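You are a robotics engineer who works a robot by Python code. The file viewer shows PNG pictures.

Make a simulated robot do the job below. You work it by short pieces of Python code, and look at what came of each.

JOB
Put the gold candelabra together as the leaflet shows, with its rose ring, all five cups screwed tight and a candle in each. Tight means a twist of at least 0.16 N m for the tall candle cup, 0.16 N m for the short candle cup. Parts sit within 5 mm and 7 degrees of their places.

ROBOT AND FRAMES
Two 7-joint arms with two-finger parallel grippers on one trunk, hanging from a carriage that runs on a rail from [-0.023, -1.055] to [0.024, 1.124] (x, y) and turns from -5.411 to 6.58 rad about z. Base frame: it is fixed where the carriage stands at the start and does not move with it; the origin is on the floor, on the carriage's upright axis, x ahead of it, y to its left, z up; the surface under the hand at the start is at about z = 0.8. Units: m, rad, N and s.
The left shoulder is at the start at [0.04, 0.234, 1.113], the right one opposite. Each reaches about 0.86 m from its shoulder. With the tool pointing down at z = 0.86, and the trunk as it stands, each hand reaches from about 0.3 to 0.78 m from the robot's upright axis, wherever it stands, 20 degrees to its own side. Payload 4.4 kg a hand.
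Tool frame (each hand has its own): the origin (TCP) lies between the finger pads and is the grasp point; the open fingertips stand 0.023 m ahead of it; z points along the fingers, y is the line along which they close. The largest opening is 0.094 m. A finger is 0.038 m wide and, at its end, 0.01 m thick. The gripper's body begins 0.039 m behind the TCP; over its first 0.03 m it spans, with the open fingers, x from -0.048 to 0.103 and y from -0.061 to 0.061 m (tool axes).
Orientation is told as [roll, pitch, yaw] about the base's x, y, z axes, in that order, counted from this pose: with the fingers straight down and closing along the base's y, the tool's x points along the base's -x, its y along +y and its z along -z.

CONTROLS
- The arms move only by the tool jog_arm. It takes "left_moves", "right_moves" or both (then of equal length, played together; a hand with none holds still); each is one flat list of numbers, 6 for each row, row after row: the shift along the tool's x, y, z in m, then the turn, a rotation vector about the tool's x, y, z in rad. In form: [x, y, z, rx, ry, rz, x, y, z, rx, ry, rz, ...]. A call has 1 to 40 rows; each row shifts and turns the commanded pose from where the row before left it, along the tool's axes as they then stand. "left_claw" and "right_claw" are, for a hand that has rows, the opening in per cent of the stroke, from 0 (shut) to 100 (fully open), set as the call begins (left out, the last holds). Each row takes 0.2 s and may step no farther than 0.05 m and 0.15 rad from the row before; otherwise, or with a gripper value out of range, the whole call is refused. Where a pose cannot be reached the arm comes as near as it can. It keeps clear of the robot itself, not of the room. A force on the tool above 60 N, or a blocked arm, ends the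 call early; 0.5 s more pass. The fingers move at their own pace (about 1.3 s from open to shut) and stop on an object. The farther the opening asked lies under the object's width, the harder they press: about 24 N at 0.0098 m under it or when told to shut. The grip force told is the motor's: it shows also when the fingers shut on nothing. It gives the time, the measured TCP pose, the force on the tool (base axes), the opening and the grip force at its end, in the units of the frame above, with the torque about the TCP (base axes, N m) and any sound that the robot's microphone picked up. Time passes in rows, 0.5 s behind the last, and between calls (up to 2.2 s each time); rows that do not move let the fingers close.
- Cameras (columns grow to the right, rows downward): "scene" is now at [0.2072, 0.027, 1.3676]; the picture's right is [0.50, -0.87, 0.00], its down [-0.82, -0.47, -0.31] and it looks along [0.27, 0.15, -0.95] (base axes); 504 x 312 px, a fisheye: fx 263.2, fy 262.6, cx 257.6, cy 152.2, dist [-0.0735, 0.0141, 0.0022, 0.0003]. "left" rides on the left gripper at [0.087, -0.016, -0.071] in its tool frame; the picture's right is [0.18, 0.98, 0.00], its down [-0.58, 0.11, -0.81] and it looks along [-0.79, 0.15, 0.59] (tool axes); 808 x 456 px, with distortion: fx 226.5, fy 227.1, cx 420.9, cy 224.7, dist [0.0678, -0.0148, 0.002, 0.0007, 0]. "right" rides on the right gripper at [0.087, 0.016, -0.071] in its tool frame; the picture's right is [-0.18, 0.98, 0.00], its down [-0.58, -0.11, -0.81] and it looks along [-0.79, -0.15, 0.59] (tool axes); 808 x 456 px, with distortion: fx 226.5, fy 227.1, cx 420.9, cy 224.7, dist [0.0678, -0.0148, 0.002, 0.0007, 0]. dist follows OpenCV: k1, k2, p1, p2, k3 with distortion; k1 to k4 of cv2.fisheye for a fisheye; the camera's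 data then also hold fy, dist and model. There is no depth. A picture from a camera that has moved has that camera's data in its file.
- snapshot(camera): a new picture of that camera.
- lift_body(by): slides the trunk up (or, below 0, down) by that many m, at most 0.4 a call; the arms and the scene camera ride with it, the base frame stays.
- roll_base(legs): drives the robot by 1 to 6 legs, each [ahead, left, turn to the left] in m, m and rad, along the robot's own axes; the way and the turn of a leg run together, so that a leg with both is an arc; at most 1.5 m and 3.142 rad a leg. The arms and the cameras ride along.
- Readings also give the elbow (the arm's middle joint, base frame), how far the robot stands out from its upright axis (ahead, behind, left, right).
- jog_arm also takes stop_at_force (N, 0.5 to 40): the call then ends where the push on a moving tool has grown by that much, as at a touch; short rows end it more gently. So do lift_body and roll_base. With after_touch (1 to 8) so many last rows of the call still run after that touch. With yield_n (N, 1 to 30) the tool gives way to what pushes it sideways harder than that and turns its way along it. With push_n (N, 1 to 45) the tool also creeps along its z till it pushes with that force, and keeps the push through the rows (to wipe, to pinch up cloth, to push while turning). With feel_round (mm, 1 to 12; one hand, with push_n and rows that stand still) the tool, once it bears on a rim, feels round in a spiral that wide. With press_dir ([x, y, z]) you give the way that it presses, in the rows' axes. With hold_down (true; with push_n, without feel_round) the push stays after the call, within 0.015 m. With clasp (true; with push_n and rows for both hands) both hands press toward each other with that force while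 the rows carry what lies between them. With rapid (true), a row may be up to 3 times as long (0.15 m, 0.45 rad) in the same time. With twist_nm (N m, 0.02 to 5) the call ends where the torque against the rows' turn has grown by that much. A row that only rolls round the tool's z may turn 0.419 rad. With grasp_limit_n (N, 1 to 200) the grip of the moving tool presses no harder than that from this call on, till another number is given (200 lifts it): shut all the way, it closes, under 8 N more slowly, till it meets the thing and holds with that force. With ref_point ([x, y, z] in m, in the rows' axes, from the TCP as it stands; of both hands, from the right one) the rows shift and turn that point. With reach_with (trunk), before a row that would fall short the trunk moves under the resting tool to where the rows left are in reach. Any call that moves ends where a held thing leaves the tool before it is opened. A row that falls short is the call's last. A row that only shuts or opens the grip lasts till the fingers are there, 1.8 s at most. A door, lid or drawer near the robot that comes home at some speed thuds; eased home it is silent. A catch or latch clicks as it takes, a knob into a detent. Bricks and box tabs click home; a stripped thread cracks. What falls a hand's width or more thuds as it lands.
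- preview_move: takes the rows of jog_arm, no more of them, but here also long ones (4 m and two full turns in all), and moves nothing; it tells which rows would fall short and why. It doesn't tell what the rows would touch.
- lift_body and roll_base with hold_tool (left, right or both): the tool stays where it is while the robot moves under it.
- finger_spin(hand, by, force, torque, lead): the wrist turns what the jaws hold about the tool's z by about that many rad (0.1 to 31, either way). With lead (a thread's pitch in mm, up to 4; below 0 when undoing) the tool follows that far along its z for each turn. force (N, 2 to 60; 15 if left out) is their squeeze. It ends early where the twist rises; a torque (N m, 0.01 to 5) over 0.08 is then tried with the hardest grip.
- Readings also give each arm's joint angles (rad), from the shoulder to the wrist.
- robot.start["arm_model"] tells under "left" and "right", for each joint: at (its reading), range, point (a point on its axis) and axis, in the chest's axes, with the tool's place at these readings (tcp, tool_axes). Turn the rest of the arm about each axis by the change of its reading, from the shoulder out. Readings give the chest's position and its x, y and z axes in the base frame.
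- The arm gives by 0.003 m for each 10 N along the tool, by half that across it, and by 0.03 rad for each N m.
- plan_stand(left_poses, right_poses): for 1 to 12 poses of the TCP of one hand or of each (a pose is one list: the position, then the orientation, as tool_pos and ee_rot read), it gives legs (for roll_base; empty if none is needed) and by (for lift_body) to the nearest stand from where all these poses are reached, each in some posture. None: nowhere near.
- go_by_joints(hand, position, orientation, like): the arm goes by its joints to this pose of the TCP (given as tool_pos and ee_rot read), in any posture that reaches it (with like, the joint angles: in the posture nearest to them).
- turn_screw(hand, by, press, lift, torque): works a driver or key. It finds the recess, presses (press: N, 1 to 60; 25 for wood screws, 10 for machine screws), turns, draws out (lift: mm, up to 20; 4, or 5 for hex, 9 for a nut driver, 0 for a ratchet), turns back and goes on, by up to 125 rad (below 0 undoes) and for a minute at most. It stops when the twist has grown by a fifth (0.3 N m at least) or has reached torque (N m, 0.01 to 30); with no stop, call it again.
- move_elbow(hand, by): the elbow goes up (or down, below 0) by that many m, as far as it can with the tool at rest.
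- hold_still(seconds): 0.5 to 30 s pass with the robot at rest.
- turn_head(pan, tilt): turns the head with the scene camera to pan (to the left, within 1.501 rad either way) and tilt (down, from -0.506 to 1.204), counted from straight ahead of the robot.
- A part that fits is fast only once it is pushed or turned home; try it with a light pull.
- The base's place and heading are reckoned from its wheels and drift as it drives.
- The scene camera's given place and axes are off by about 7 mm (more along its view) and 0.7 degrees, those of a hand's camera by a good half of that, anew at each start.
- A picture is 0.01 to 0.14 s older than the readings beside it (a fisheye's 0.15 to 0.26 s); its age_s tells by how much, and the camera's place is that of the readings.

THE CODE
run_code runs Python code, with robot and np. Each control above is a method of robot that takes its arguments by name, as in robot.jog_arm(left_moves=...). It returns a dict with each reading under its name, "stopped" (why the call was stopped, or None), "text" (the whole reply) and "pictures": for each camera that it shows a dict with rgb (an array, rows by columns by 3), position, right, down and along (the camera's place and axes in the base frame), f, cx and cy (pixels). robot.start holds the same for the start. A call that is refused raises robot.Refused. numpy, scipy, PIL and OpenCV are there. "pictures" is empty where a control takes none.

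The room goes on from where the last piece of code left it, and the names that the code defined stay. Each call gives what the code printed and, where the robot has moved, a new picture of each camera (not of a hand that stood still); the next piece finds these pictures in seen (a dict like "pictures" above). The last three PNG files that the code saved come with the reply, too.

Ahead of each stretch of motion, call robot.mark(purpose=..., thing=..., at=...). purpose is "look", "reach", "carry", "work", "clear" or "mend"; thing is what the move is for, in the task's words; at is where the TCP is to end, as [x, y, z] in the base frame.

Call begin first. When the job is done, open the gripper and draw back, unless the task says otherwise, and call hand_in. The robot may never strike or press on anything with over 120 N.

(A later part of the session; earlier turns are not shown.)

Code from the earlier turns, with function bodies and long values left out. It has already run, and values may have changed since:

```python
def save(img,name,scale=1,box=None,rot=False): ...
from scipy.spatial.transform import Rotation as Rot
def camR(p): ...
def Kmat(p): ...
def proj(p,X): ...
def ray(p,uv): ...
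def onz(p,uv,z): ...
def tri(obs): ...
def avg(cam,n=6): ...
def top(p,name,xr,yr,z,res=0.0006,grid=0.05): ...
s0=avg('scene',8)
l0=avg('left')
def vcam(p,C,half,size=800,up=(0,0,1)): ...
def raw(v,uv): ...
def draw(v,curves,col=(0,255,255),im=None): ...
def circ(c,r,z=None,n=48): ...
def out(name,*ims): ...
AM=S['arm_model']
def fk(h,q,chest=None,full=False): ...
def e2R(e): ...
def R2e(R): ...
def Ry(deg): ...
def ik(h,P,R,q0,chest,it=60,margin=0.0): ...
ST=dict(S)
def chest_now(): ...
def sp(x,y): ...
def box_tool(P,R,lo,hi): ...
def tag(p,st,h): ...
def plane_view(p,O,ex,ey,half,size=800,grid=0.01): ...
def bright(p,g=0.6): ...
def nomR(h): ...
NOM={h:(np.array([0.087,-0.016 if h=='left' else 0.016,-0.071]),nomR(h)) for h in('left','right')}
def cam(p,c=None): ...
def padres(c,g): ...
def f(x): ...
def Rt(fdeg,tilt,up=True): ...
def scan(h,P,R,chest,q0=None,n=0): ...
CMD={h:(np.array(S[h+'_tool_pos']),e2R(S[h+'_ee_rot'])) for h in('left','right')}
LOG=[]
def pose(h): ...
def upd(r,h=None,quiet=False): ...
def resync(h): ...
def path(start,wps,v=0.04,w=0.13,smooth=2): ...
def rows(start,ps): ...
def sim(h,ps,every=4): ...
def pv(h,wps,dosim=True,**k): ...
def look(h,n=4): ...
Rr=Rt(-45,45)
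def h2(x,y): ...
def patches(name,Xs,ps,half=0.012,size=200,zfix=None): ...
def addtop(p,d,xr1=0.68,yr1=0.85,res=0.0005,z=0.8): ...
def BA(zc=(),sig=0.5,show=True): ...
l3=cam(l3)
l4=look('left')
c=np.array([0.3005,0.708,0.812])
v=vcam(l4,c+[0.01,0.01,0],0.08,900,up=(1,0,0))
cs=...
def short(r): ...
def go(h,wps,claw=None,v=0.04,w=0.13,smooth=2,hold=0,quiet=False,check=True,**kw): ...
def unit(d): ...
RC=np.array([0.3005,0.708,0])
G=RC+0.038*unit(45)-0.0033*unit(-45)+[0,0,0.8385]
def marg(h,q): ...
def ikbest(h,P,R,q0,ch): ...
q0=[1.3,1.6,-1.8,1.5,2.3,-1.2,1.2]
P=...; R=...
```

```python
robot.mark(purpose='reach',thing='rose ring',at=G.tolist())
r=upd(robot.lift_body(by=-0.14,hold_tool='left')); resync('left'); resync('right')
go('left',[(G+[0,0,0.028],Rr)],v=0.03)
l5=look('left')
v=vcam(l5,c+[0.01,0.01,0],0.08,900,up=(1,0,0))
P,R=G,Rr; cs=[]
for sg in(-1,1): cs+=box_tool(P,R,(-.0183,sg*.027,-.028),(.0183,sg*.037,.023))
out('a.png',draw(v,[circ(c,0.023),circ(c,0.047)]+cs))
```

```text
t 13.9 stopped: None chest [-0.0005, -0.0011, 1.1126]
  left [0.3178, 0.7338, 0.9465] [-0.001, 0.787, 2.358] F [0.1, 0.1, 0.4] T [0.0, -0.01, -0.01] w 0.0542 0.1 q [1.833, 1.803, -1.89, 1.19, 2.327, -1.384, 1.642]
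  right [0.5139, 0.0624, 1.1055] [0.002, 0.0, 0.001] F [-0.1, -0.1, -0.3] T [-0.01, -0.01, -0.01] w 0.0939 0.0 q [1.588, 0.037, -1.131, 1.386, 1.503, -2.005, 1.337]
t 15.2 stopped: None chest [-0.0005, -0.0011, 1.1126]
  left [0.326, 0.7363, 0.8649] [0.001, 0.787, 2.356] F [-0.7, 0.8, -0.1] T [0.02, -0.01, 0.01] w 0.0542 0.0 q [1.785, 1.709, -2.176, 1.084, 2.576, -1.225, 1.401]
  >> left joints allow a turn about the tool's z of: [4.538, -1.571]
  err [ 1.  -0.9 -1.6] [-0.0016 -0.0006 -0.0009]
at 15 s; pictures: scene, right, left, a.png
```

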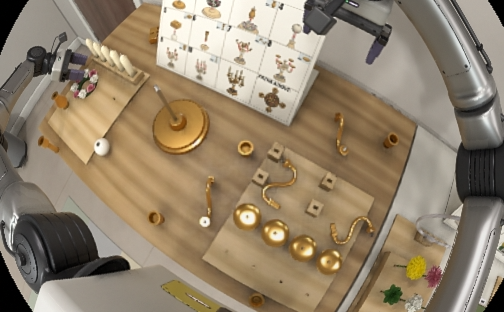

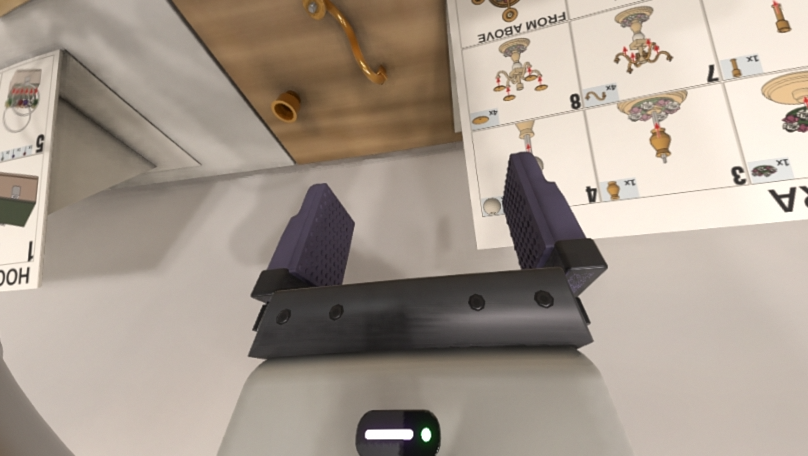

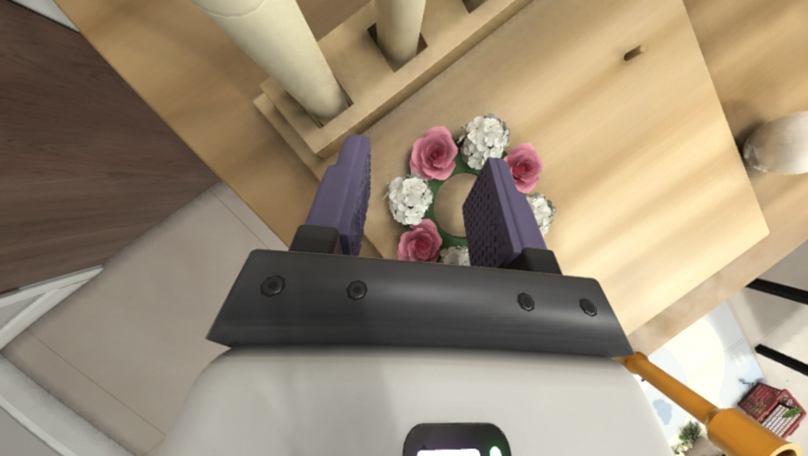

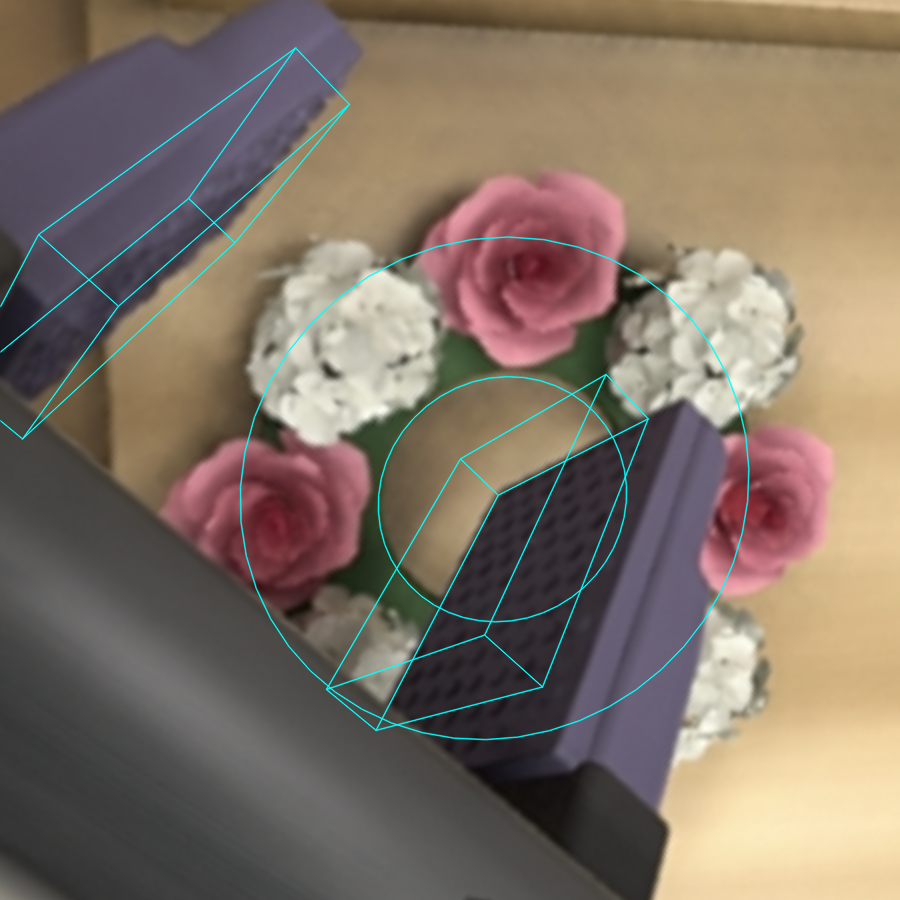

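```python
r=go('left',[(G+[-0.0005,0.0005,0.001],Rr)],v=0.01,smooth=0,stop_at_force=4)
if not r['stopped']:
    r=go('left',[],claw=0,hold=1,grasp_limit_n=20)
l6=look('left'); save(l6['rgb'],'a.png',4,(290,80,610,300))
```

```text
t 17.1 stopped: stopped in row 3 (left hand): the force on the tool changed by as much as was asked; the commanded pose now lies on the row's line, as far along as the tool got chest [-0.0005, -0.001, 1.1126]
  left [0.3245, 0.7371, 0.8385] [0.001, 0.785, 2.357] F [0.2, 0.7, -0.5] T [-0.01, 0.03, -0.01] w 0.0542 0.0 q [1.754, 1.665, -2.279, 1.044, 2.7, -1.182, 1.304]
  >> left joints allow a turn about the tool's z of: [4.363, -1.745] | stopped in row 3 (left hand): the force on the tool changed by as much as was asked; the commanded pose now lies on the row's line, as far along as the tool got
  err [0. 0. 0.] [0. 0. 0.]
at 17 s; pictures: scene, left, a.png
```

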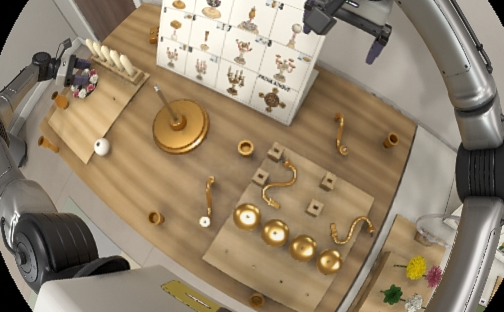

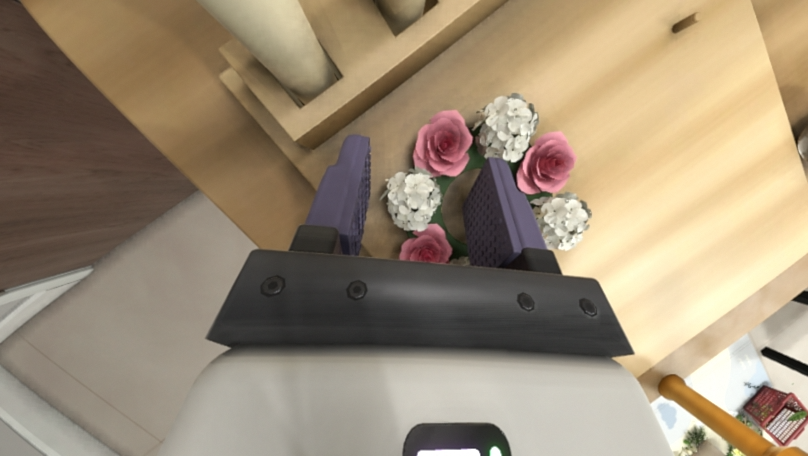

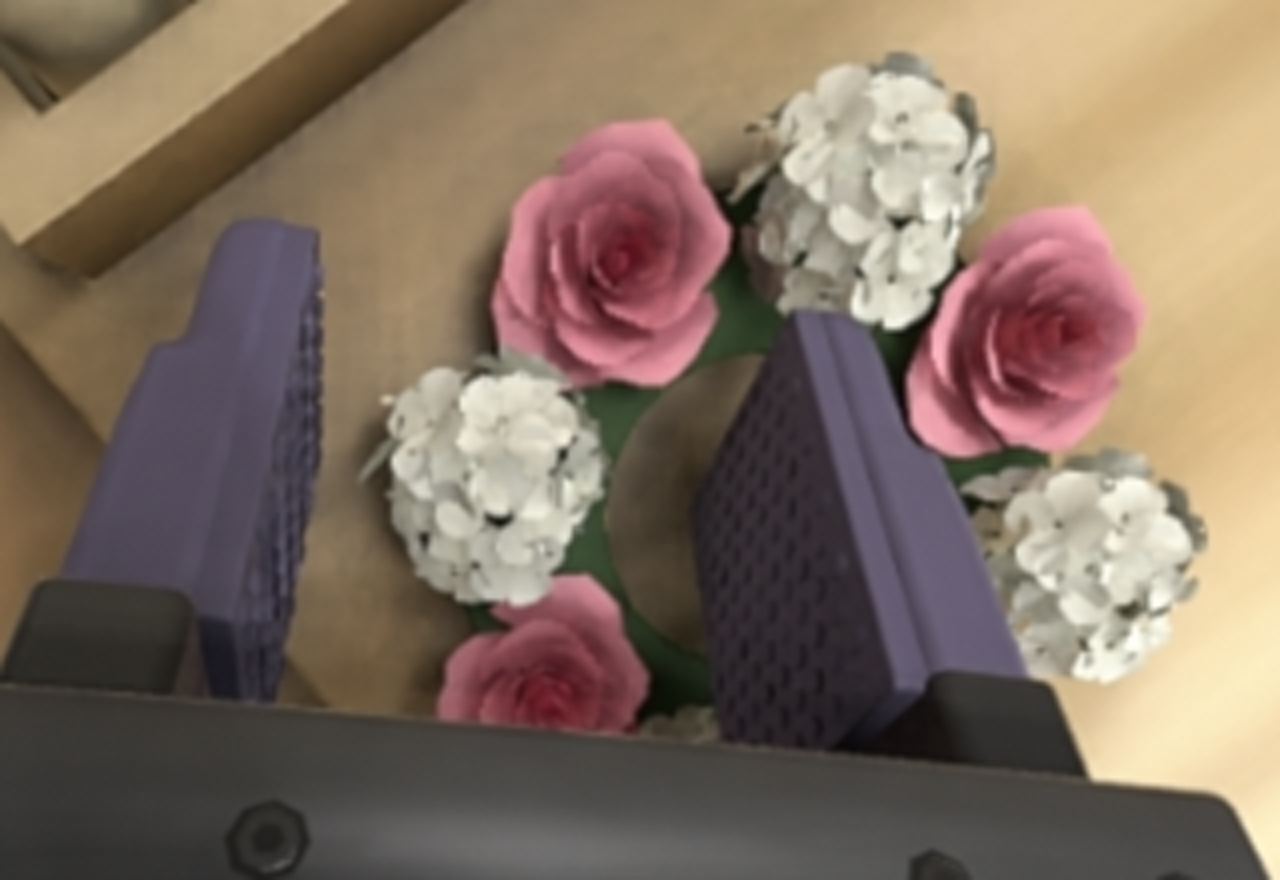

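```python
r=go('left',[],claw=0,hold=1,grasp_limit_n=20)
l7=look('left'); save(l7['rgb'],'a.png',3,(290,80,610,300))
```

```text
t 22.3 stopped: None chest [-0.0004, -0.0007, 1.1126]
  left [0.3256, 0.7394, 0.8386] [0.006, 0.784, 2.361] F [-0.4, -0.1, 2.4] T [-0.04, 0.06, -0.06] w 0.0397 17.3 q [1.754, 1.662, -2.281, 1.037, 2.705, -1.187, 1.302]
  >> left joints allow a turn about the tool's z of: [4.363, -1.745]
  err [1.1 2.3 0.1] [-0.0018  0.0032  0.0005]
at 23 s; pictures: scene, left, a.png
```

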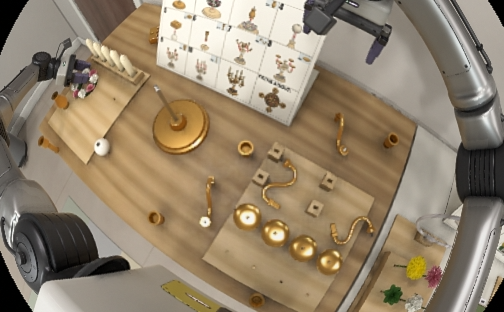

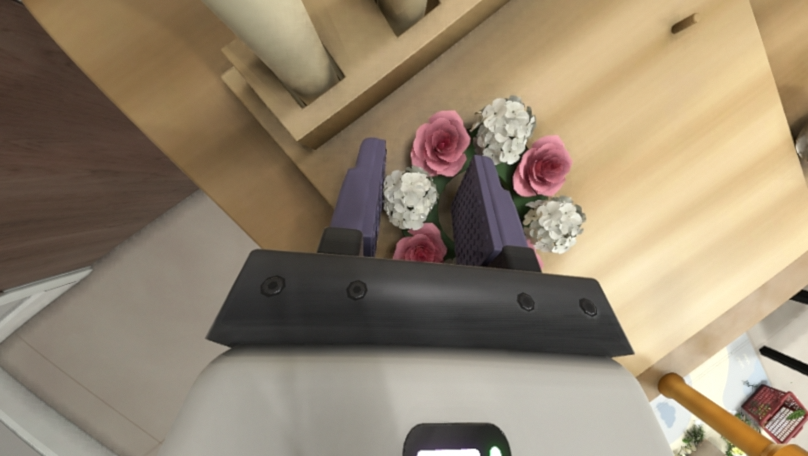

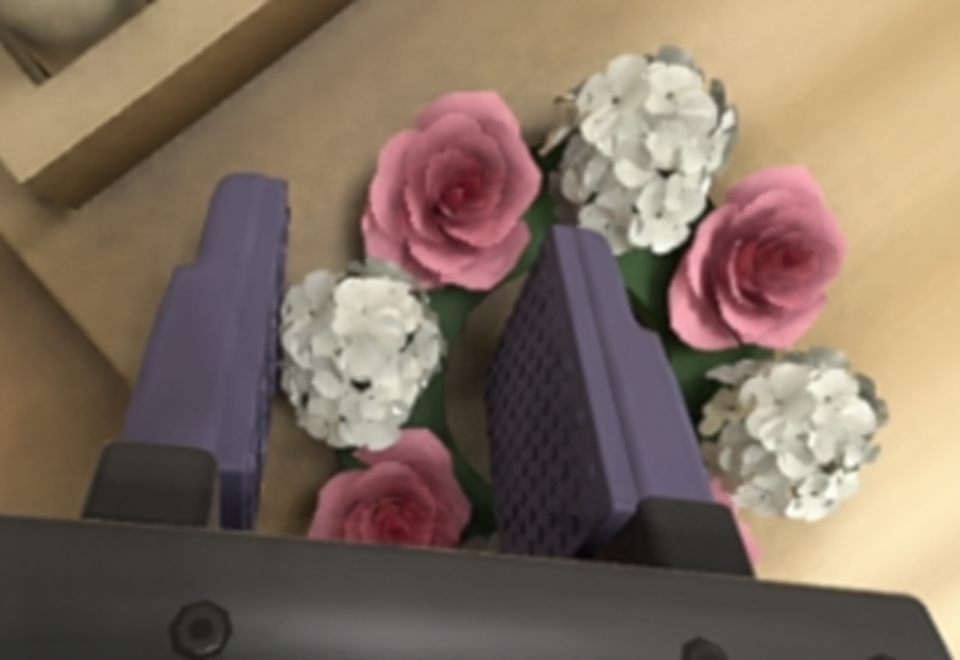

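```python
robot.mark(purpose='carry',thing='rose ring',at=[0.372,0.32,0.85])
P,R=CMD['left']
go('left',[(P+[0,0,0.04],R)],v=0.02)
l8=look('left'); save(l8['rgb'],'a.png',3,(290,80,610,300))
```

```text
t 25.9 stopped: None chest [-0.0006, -0.001, 1.1126]
  left [0.3224, 0.7391, 0.8799] [0.0, 0.786, 2.357] F [0.5, -0.3, -0.3] T [-0.01, 0.02, -0.01] w 0.0123 0.1 q [1.766, 1.723, -2.103, 1.091, 2.534, -1.255, 1.44]
  >> left joints allow a turn about the tool's z of: [4.538, -1.571]
  err [-2.1  2.   1.4] [-0.0002 -0.0012  0.0007]
at 26 s; pictures: scene, left, a.png
```

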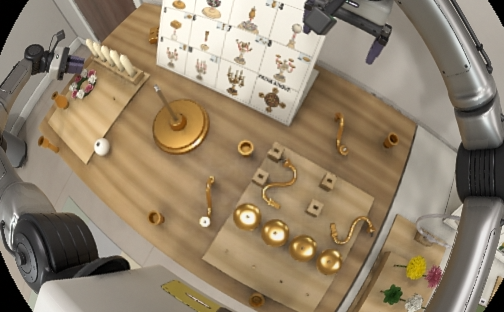

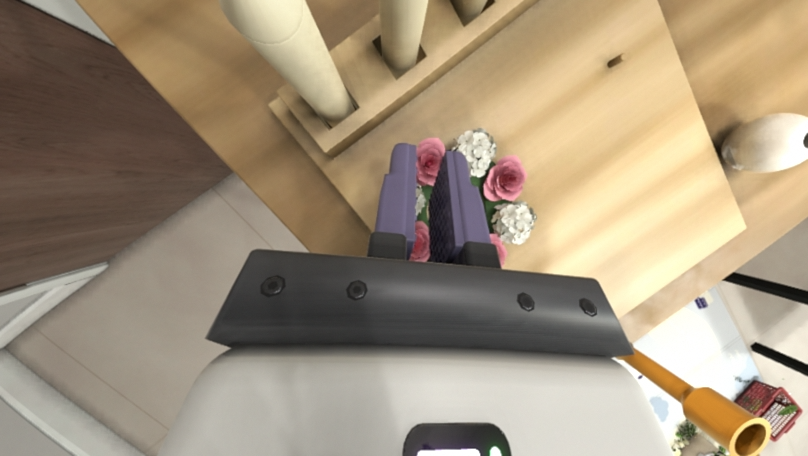

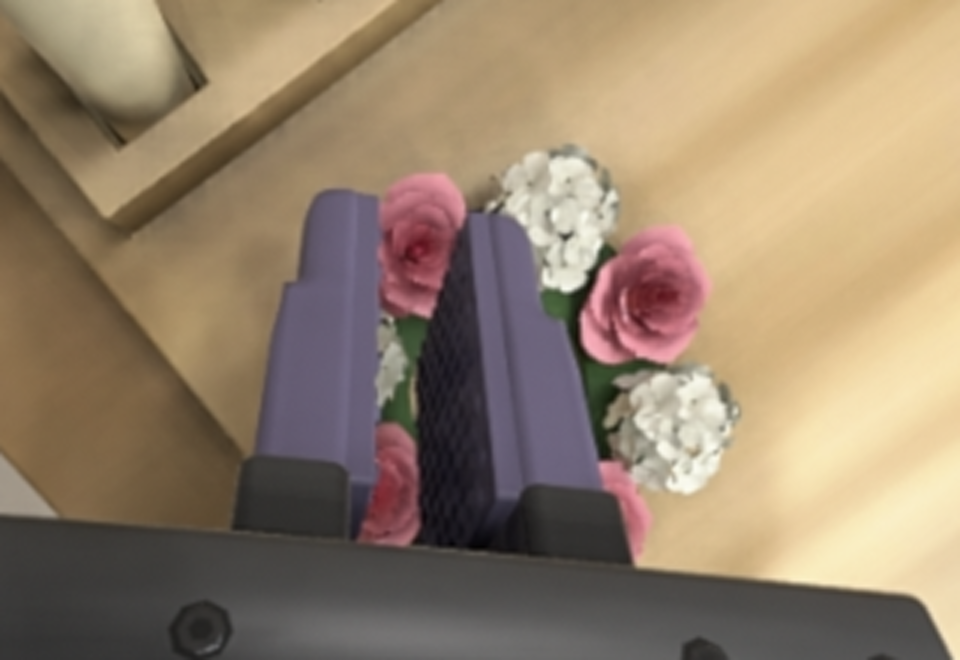

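```python
def cr(x,y,sc,x0,y0): return (x0+(x+.5)/sc-.5,y0+(y+.5)/sc-.5)
v3=vcam(l3,np.array([0.301,0.7075,0.81]),0.075,900,up=(1,0,0))
for nm,a,b,cc in(('white spot',(500,517),(324,372),(246,298)),('rose centre',(620,258),(531,264),(457,199)),('rose2',(1062,333),(762,511),(710,462)),('rose petal tip',(665,121),(590,174),(520,106)),('white2 spot',(902,222),(708,357),(648,305))):
    print(nm,tri([(l6,cr(*a,4,290,80)),(v,b),(v3,cc)]))
print('tray corner',tri([(l6,(220,76)),(l5,(253,100)),(l3,h2(604,260))]))
print('tray FR',tri([(l5,(769,233)),(l3,h2(1281,428)),(l8,(746,228))]))
print('rack top corner',tri([(l6,(295,141)),(l5,(315,153)),(l8,(326,152))]))
l9=look('left')
ims=[]
for p in(l5,l6,l9):
    im=plane_view(p,np.array([0.3005,0.708,0.822]),np.array([0,-1.,0]),np.array([-1.,0,0]),0.07,600); ims.append(im)
out('a.png',*ims)
out('b.png',vcam(s0,(0.3,0.705,0.82),0.075,700),vcam(cam(l0),(0.33,0.705,0.82),0.05,700))
```

```text
white spot (array([0.3273, 0.7401, 0.8339]), [array([-1.2,  0.9]), array([-0.1,  1.5]), array([ 5. , -1.5])])
rose centre (array([0.3424, 0.7089, 0.8311]), [array([0.3, 0.1]), array([-2.9,  4.3]), array([ 2.3, -5.2])])
rose2 (array([0.3021, 0.6695, 0.8332]), [array([-0.4, -0.7]), array([-2.5,  6.2]), array([ 2.3, -4. ])])
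rose petal tip (array([0.3529, 0.7036, 0.8484]), [array([-5. , -5.3]), array([ 9.4, 14.5]), array([-5.4,  6.6])])
white2 spot (array([0.3267, 0.6807, 0.835 ]), [array([-1.9, -1.8]), array([ 1.1, 13.8]), array([-0.1, -6.1])])
tray corner (array([0.4301, 0.7736, 0.8087]), [array([-1.1,  0.3]), array([0.2, 1.6]), array([ 0.4, -1.1])])
tray FR (array([0.1181, 0.5138, 0.8094]), [array([0.7, 2. ]), array([ 0.4, -0.7]), array([-1.4, -0.9])])
rack top corner (array([0.3781, 0.7604, 0.8437]), [array([-0.7, -0.2]), array([1.9, 2.2]), array([-1.2, -1.8])])
at 26 s; pictures: a.png, b.png
```

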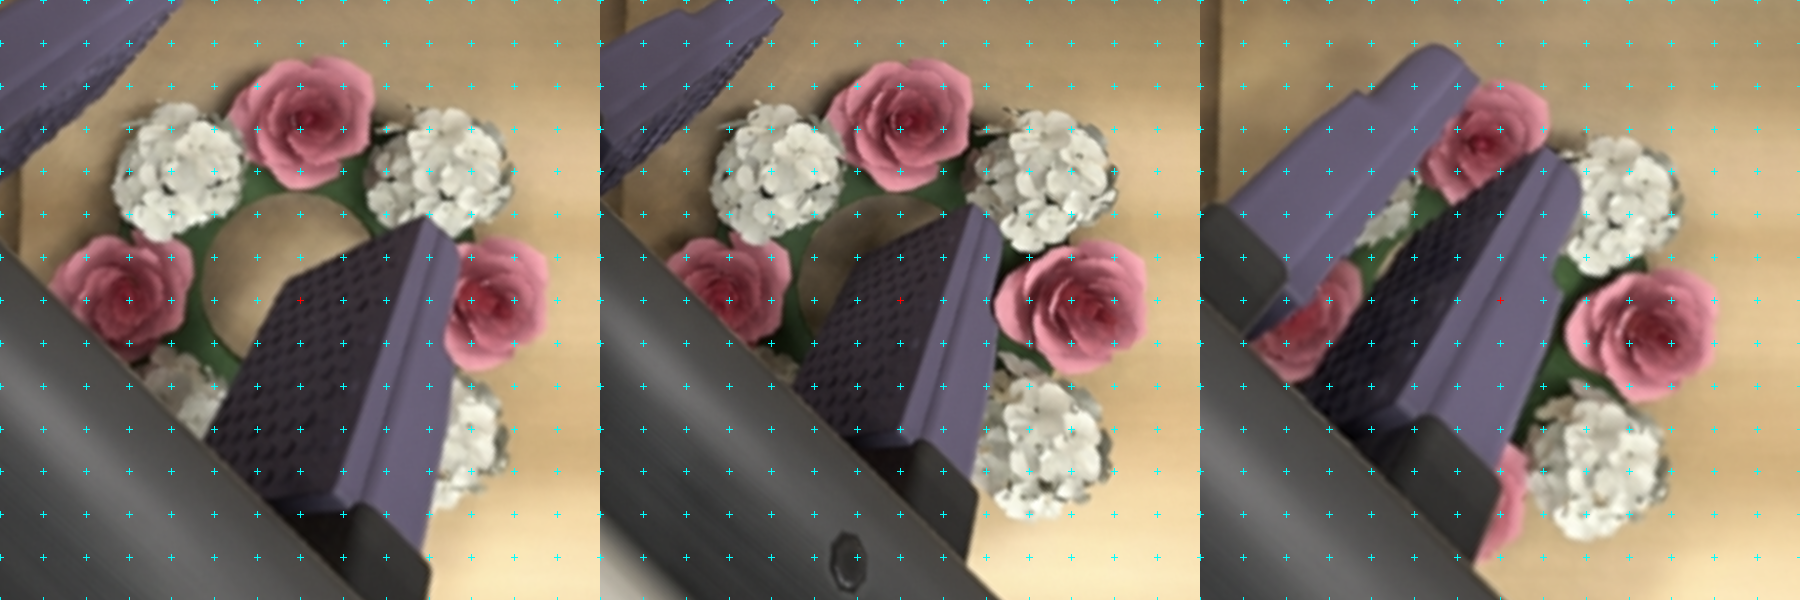

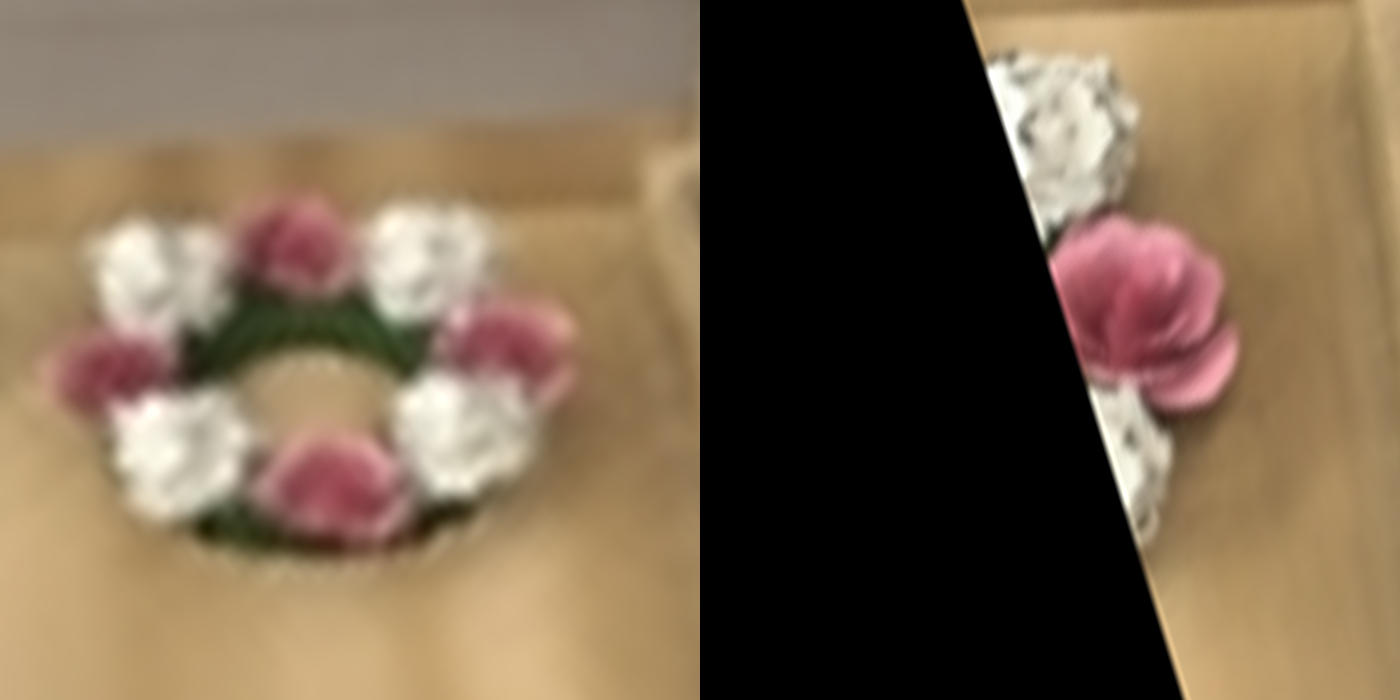

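```python
RC=np.array([0.2955,0.7155,0]); Rr=Rt(-47,45)
G=RC+0.0395*unit(43)-0.0033*unit(-47)+[0,0,0.848]
robot.mark(purpose='mend',thing='rose ring',at=G.tolist())
resync('left')
go('left',[(G+[0,0,0.024],Rr)],claw=52,v=0.005,hold=1)
l10=look('left')
P,R=G,Rr; cs=[]
for sg in(-1,1): cs+=box_tool(P,R,(-.0183,sg*.0245,-.028),(.0183,sg*.0345,.023))
v=vcam(l10,RC+[0.01,0.01,0.825],0.07,900,up=(1,0,0))
out('a.png',draw(v,[circ(RC,0.023,0.815)]+[circ(RC+0.04*unit(43+45*k),0.015,0.826) for k in range(8)]+cs))
```

```text
t 27.3 stopped: None chest [-0.0006, -0.001, 1.1126]
  left [0.3252, 0.7439, 0.8706] [0.001, 0.786, 2.319] F [-1.0, 0.2, -0.1] T [-0.02, 0.02, 0.02] w 0.0491 0.1 q [1.756, 1.679, -2.161, 1.023, 2.602, -1.279, 1.356]
  >> left joints allow a turn about the tool's z of: [4.538, -1.571]
  err [ 3.1 -1.  -1.4] [-0.0009  0.0001 -0.003 ]
at 27 s; pictures: scene, left, a.png
```

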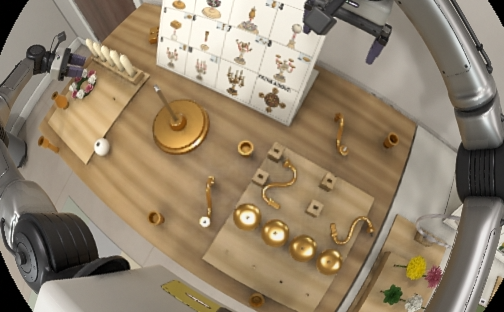

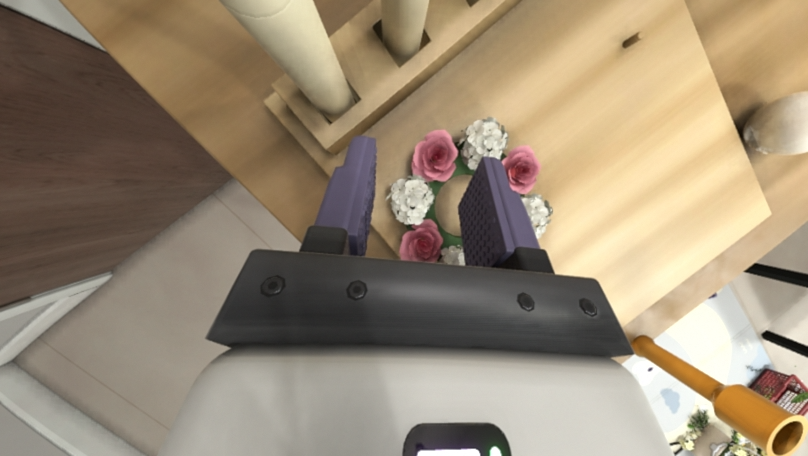

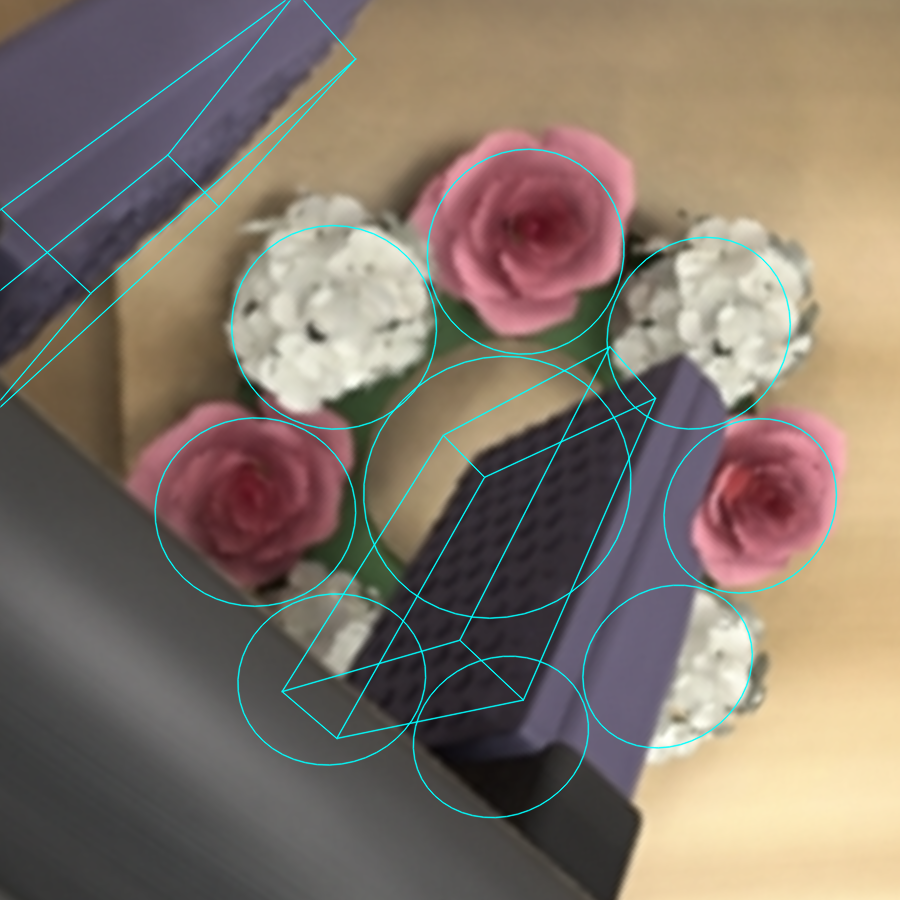

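```python
for p in LOG:
    if p.get('hand')=='left': print(p['id'],np.round(1000*p['R'].T@(p['rep'][0]-p['P']),1),np.round(Rot.from_matrix(p['R'].T@p['rep'][1]@NOM['left'][1].T).as_rotvec()*1000,1))
CMD['left']=(CMD['left'][0]+np.array([0.0021,-0.002,-0.0014]),CMD['left'][1])
G=G+[0.003,-0.001,0]
r=go('left',[(G,Rr)],v=0.012,smooth=1)
r=go('left',[],claw=0,hold=1,grasp_limit_n=20)
l11=look('left'); save(l11['rgb'],'a.png',3,(290,80,610,300))
```

```text
1 [ 86.  -16.8 -70.6] [ 1.3  0.4 -1.7]
4 [ 84.7 -16.2 -69.5] [ 1.7 -1.4  0.4]
6 [ 87.8 -16.7 -70.8] [ 0.2 -1.3  1.5]
7 [ 87.6 -15.7 -68.8] [-0.9 -0.9 -0.4]
9 [ 87.9 -15.6 -68. ] [-2.5 -2.2  1.7]
10 [ 87.  -16.4 -70.4] [-0.4 -2.4  0.8]
11 [ 87.5 -16.7 -70.8] [-1.1  0.4  1.1]
12 [ 87.5 -14.4 -70.9] [-1.1 -0.6  3. ]
13 [ 88.  -18.  -69.4] [-1.9 -1.3  0.3]
14 [ 88.  -18.  -69.4] [-1.9 -1.3  0.3]
15 [ 87.2 -15.5 -69.5] [ 0.9 -3.  -0.5]
t 28.4 stopped: None chest [-0.0007, -0.001, 1.1126]
  left [0.3261, 0.7445, 0.8473] [0.001, 0.786, 2.321] F [-0.2, 0.4, 0.8] T [0.02, 0.03, 0.0] w 0.0491 0.1 q [1.717, 1.637, -2.248, 0.984, 2.719, -1.243, 1.269]
  >> left joints allow a turn about the tool's z of: [4.189, -1.745]
  err [ 1.   0.6 -0.7] [-0.0009  0.0001 -0.001 ]
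t 29.7 stopped: None chest [-0.0005, -0.001, 1.1126]
  left [0.3262, 0.7446, 0.8473] [0.001, 0.786, 2.319] F [-0.6, -0.2, 0.0] T [-0.02, -0.02, 0.0] w 0.0304 18.9 q [1.717, 1.637, -2.248, 0.983, 2.719, -1.243, 1.267]
  >> left joints allow a turn about the tool's z of: [4.189, -1.745]
  err [ 1.1  0.7 -0.7] [-0.0009  0.0001 -0.003 ]
at 30 s; pictures: scene, left, a.png
```

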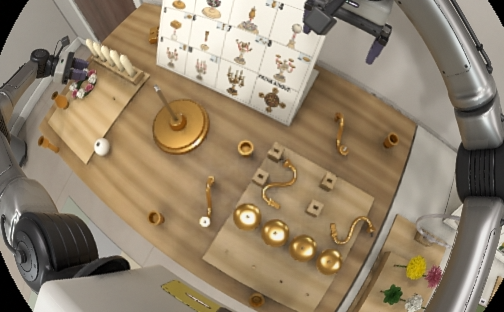

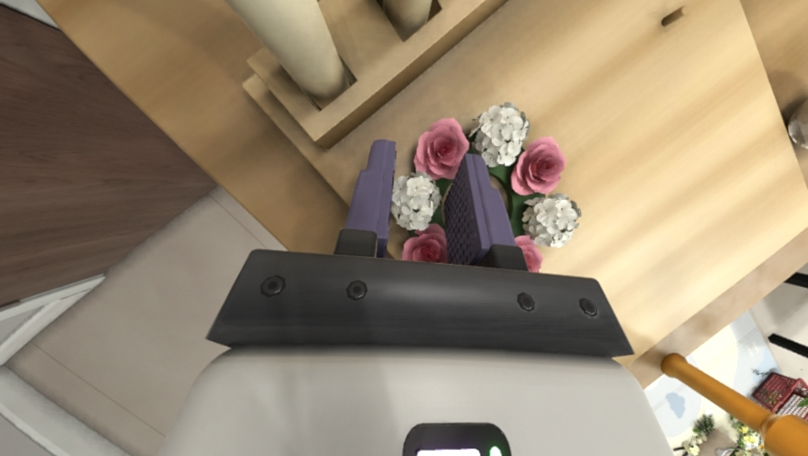

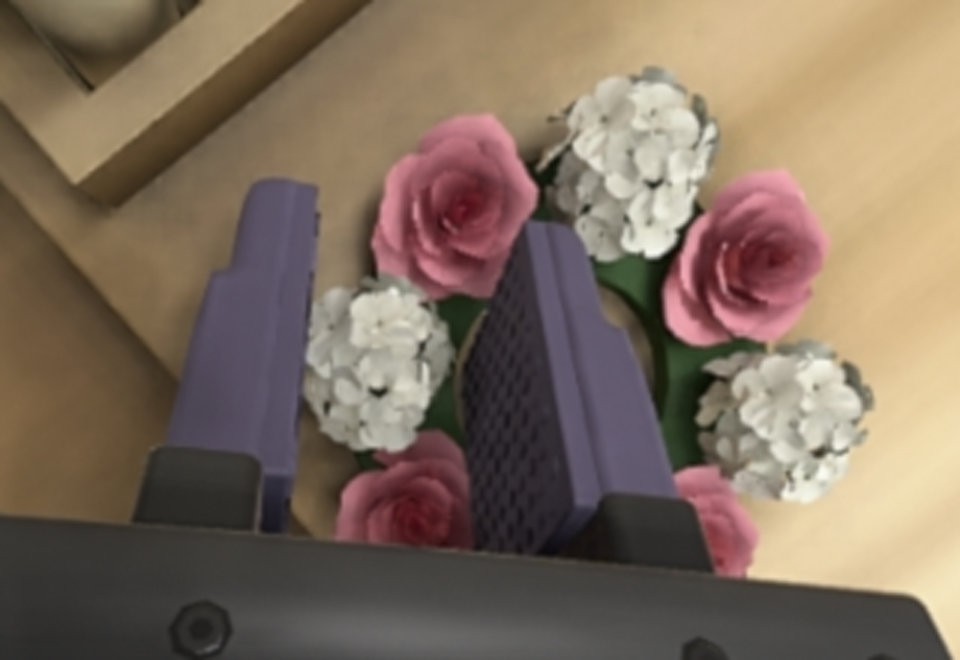

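```python
robot.mark(purpose='carry',thing='rose ring',at=[0.372,0.32,0.86])
P,R=CMD['left']
go('left',[(P+[0,0,0.03],R)],v=0.012)
l12=look('left'); save(l12['rgb'],'a.png',3,(290,80,610,300))
```

```text
t 31.1 stopped: None chest [-0.0006, -0.0011, 1.1126]
  left [0.325, 0.7448, 0.8783] [0.001, 0.786, 2.319] F [-0.4, 0.0, -1.1] T [0.0, 0.0, 0.02] w 0.0303 18.7 q [1.744, 1.689, -2.117, 1.033, 2.576, -1.292, 1.379]
  >> left joints allow a turn about the tool's z of: [4.538, -1.571]
  err [-0.1  0.9  0.3] [-0.0009  0.0001 -0.003 ]
at 31 s; pictures: scene, left, a.png
```

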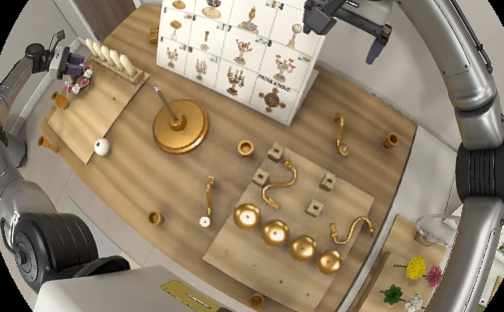

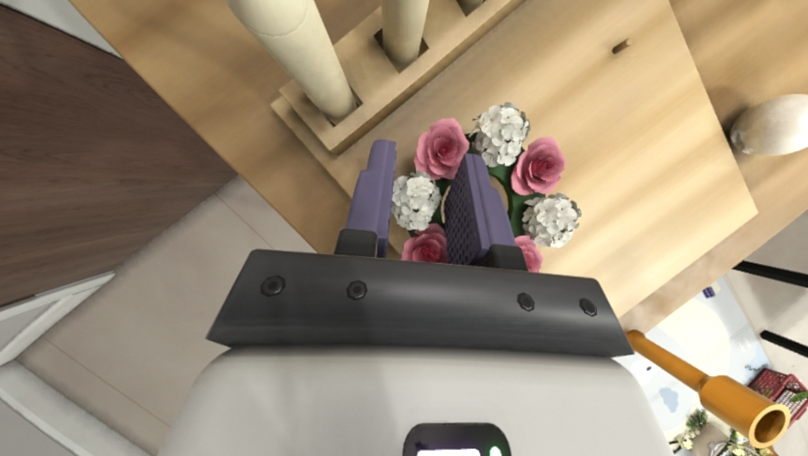

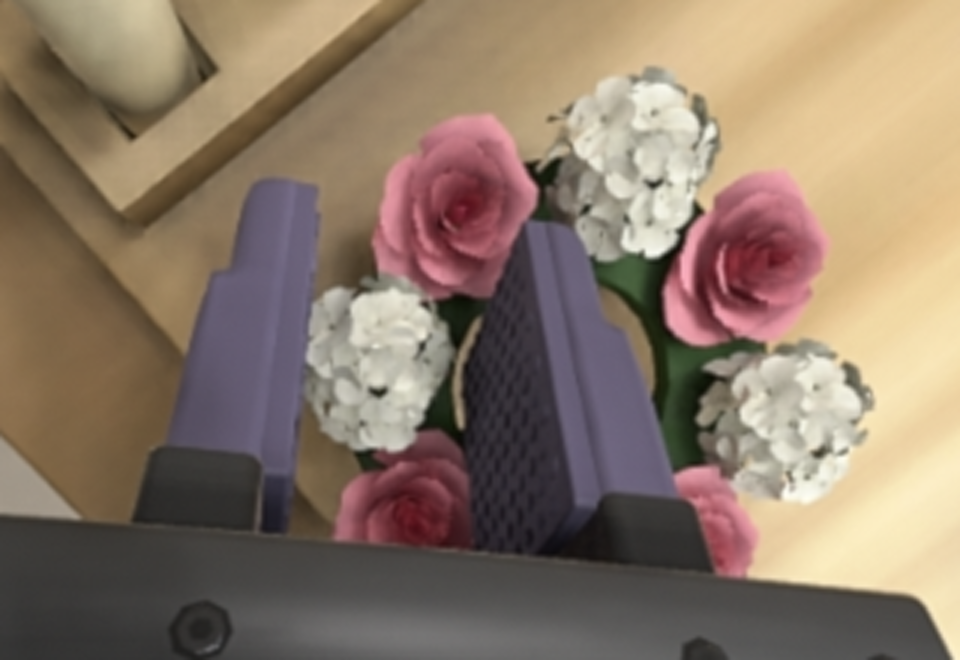

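```python
def fuse(p):
    h=p['hand']; t,M=NOM[h]
    Rc=p['rep'][1]@M.T; Rm=Rot.from_matrix([p['R0'],Rc]).mean().as_matrix()
    Pc=p['rep'][0]-Rm@t
    p['R']=Rm; p['P']=(p['P0']+Pc)/2; p['Pc']=Pc; p['Rc']=Rc
for p in LOG:
    if 'hand' in p: p['P0']=p['P'].copy(); p['R0']=p['R'].copy()
def look(h,n=4):
    p=avg(h,n)
    if h!='scene':
        tag(p,ST,h); p['rep']=(p['position'].copy(),camR(p)); p['P0']=p['P'].copy(); p['R0']=p['R'].copy(); p['cmd']=CMD[h]; fuse(p)
        p['fk']=fk(h,ST[h+'_joint angles'],chest_now())
        print(h,'pic',len(LOG),'tool-cmd',np.round(1000*(p['P0']-CMD[h][0]),1),'cam-cmd',np.round(1000*(p['Pc']-CMD[h][0]),1),'fk-cmd',np.round(1000*(p['fk'][0]-CMD[h][0]),1))
    p['id']=len(LOG); p['t']=ST['time']; p['base']=list(ST['robot x, y, heading']); LOG.append(p); return cam(p)
P,R=CMD['left']
go('left',[([0.318,0.72,0.99],Rt(-52,45)),([0.345,0.40,1.05],Rt(-75,45))],v=0.03)
l13=look('left'); s3=look('scene')
save(l13['rgb'],'a.png',2)
out('b.png',vcam(l13,(0.338,0.32,0.90),0.09,900))
```

```text
t 34.8 stopped: None chest [0.0011, -0.0001, 1.1132]
  left [0.3445, 0.4018, 1.0504] [-0.004, 0.784, 1.823] F [-0.5, -0.2, -0.4] T [0.04, 0.0, 0.01] w 0.0303 19.1 q [1.885, 1.742, -1.682, 2.136, 2.255, -1.279, 2.196]
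  >> left joints allow a turn about the tool's z of: [5.236, -0.698]
  err [-0.5  1.8  0.4] [ 0.0021 -0.0024 -0.0068]
left pic 18 tool-cmd [-0.5  1.8  0.4] cam-cmd [-0.6  2.1 -0.3] fk-cmd [0.4 1.5 0.4]
at 35 s; pictures: scene, left, a.png, b.png
```

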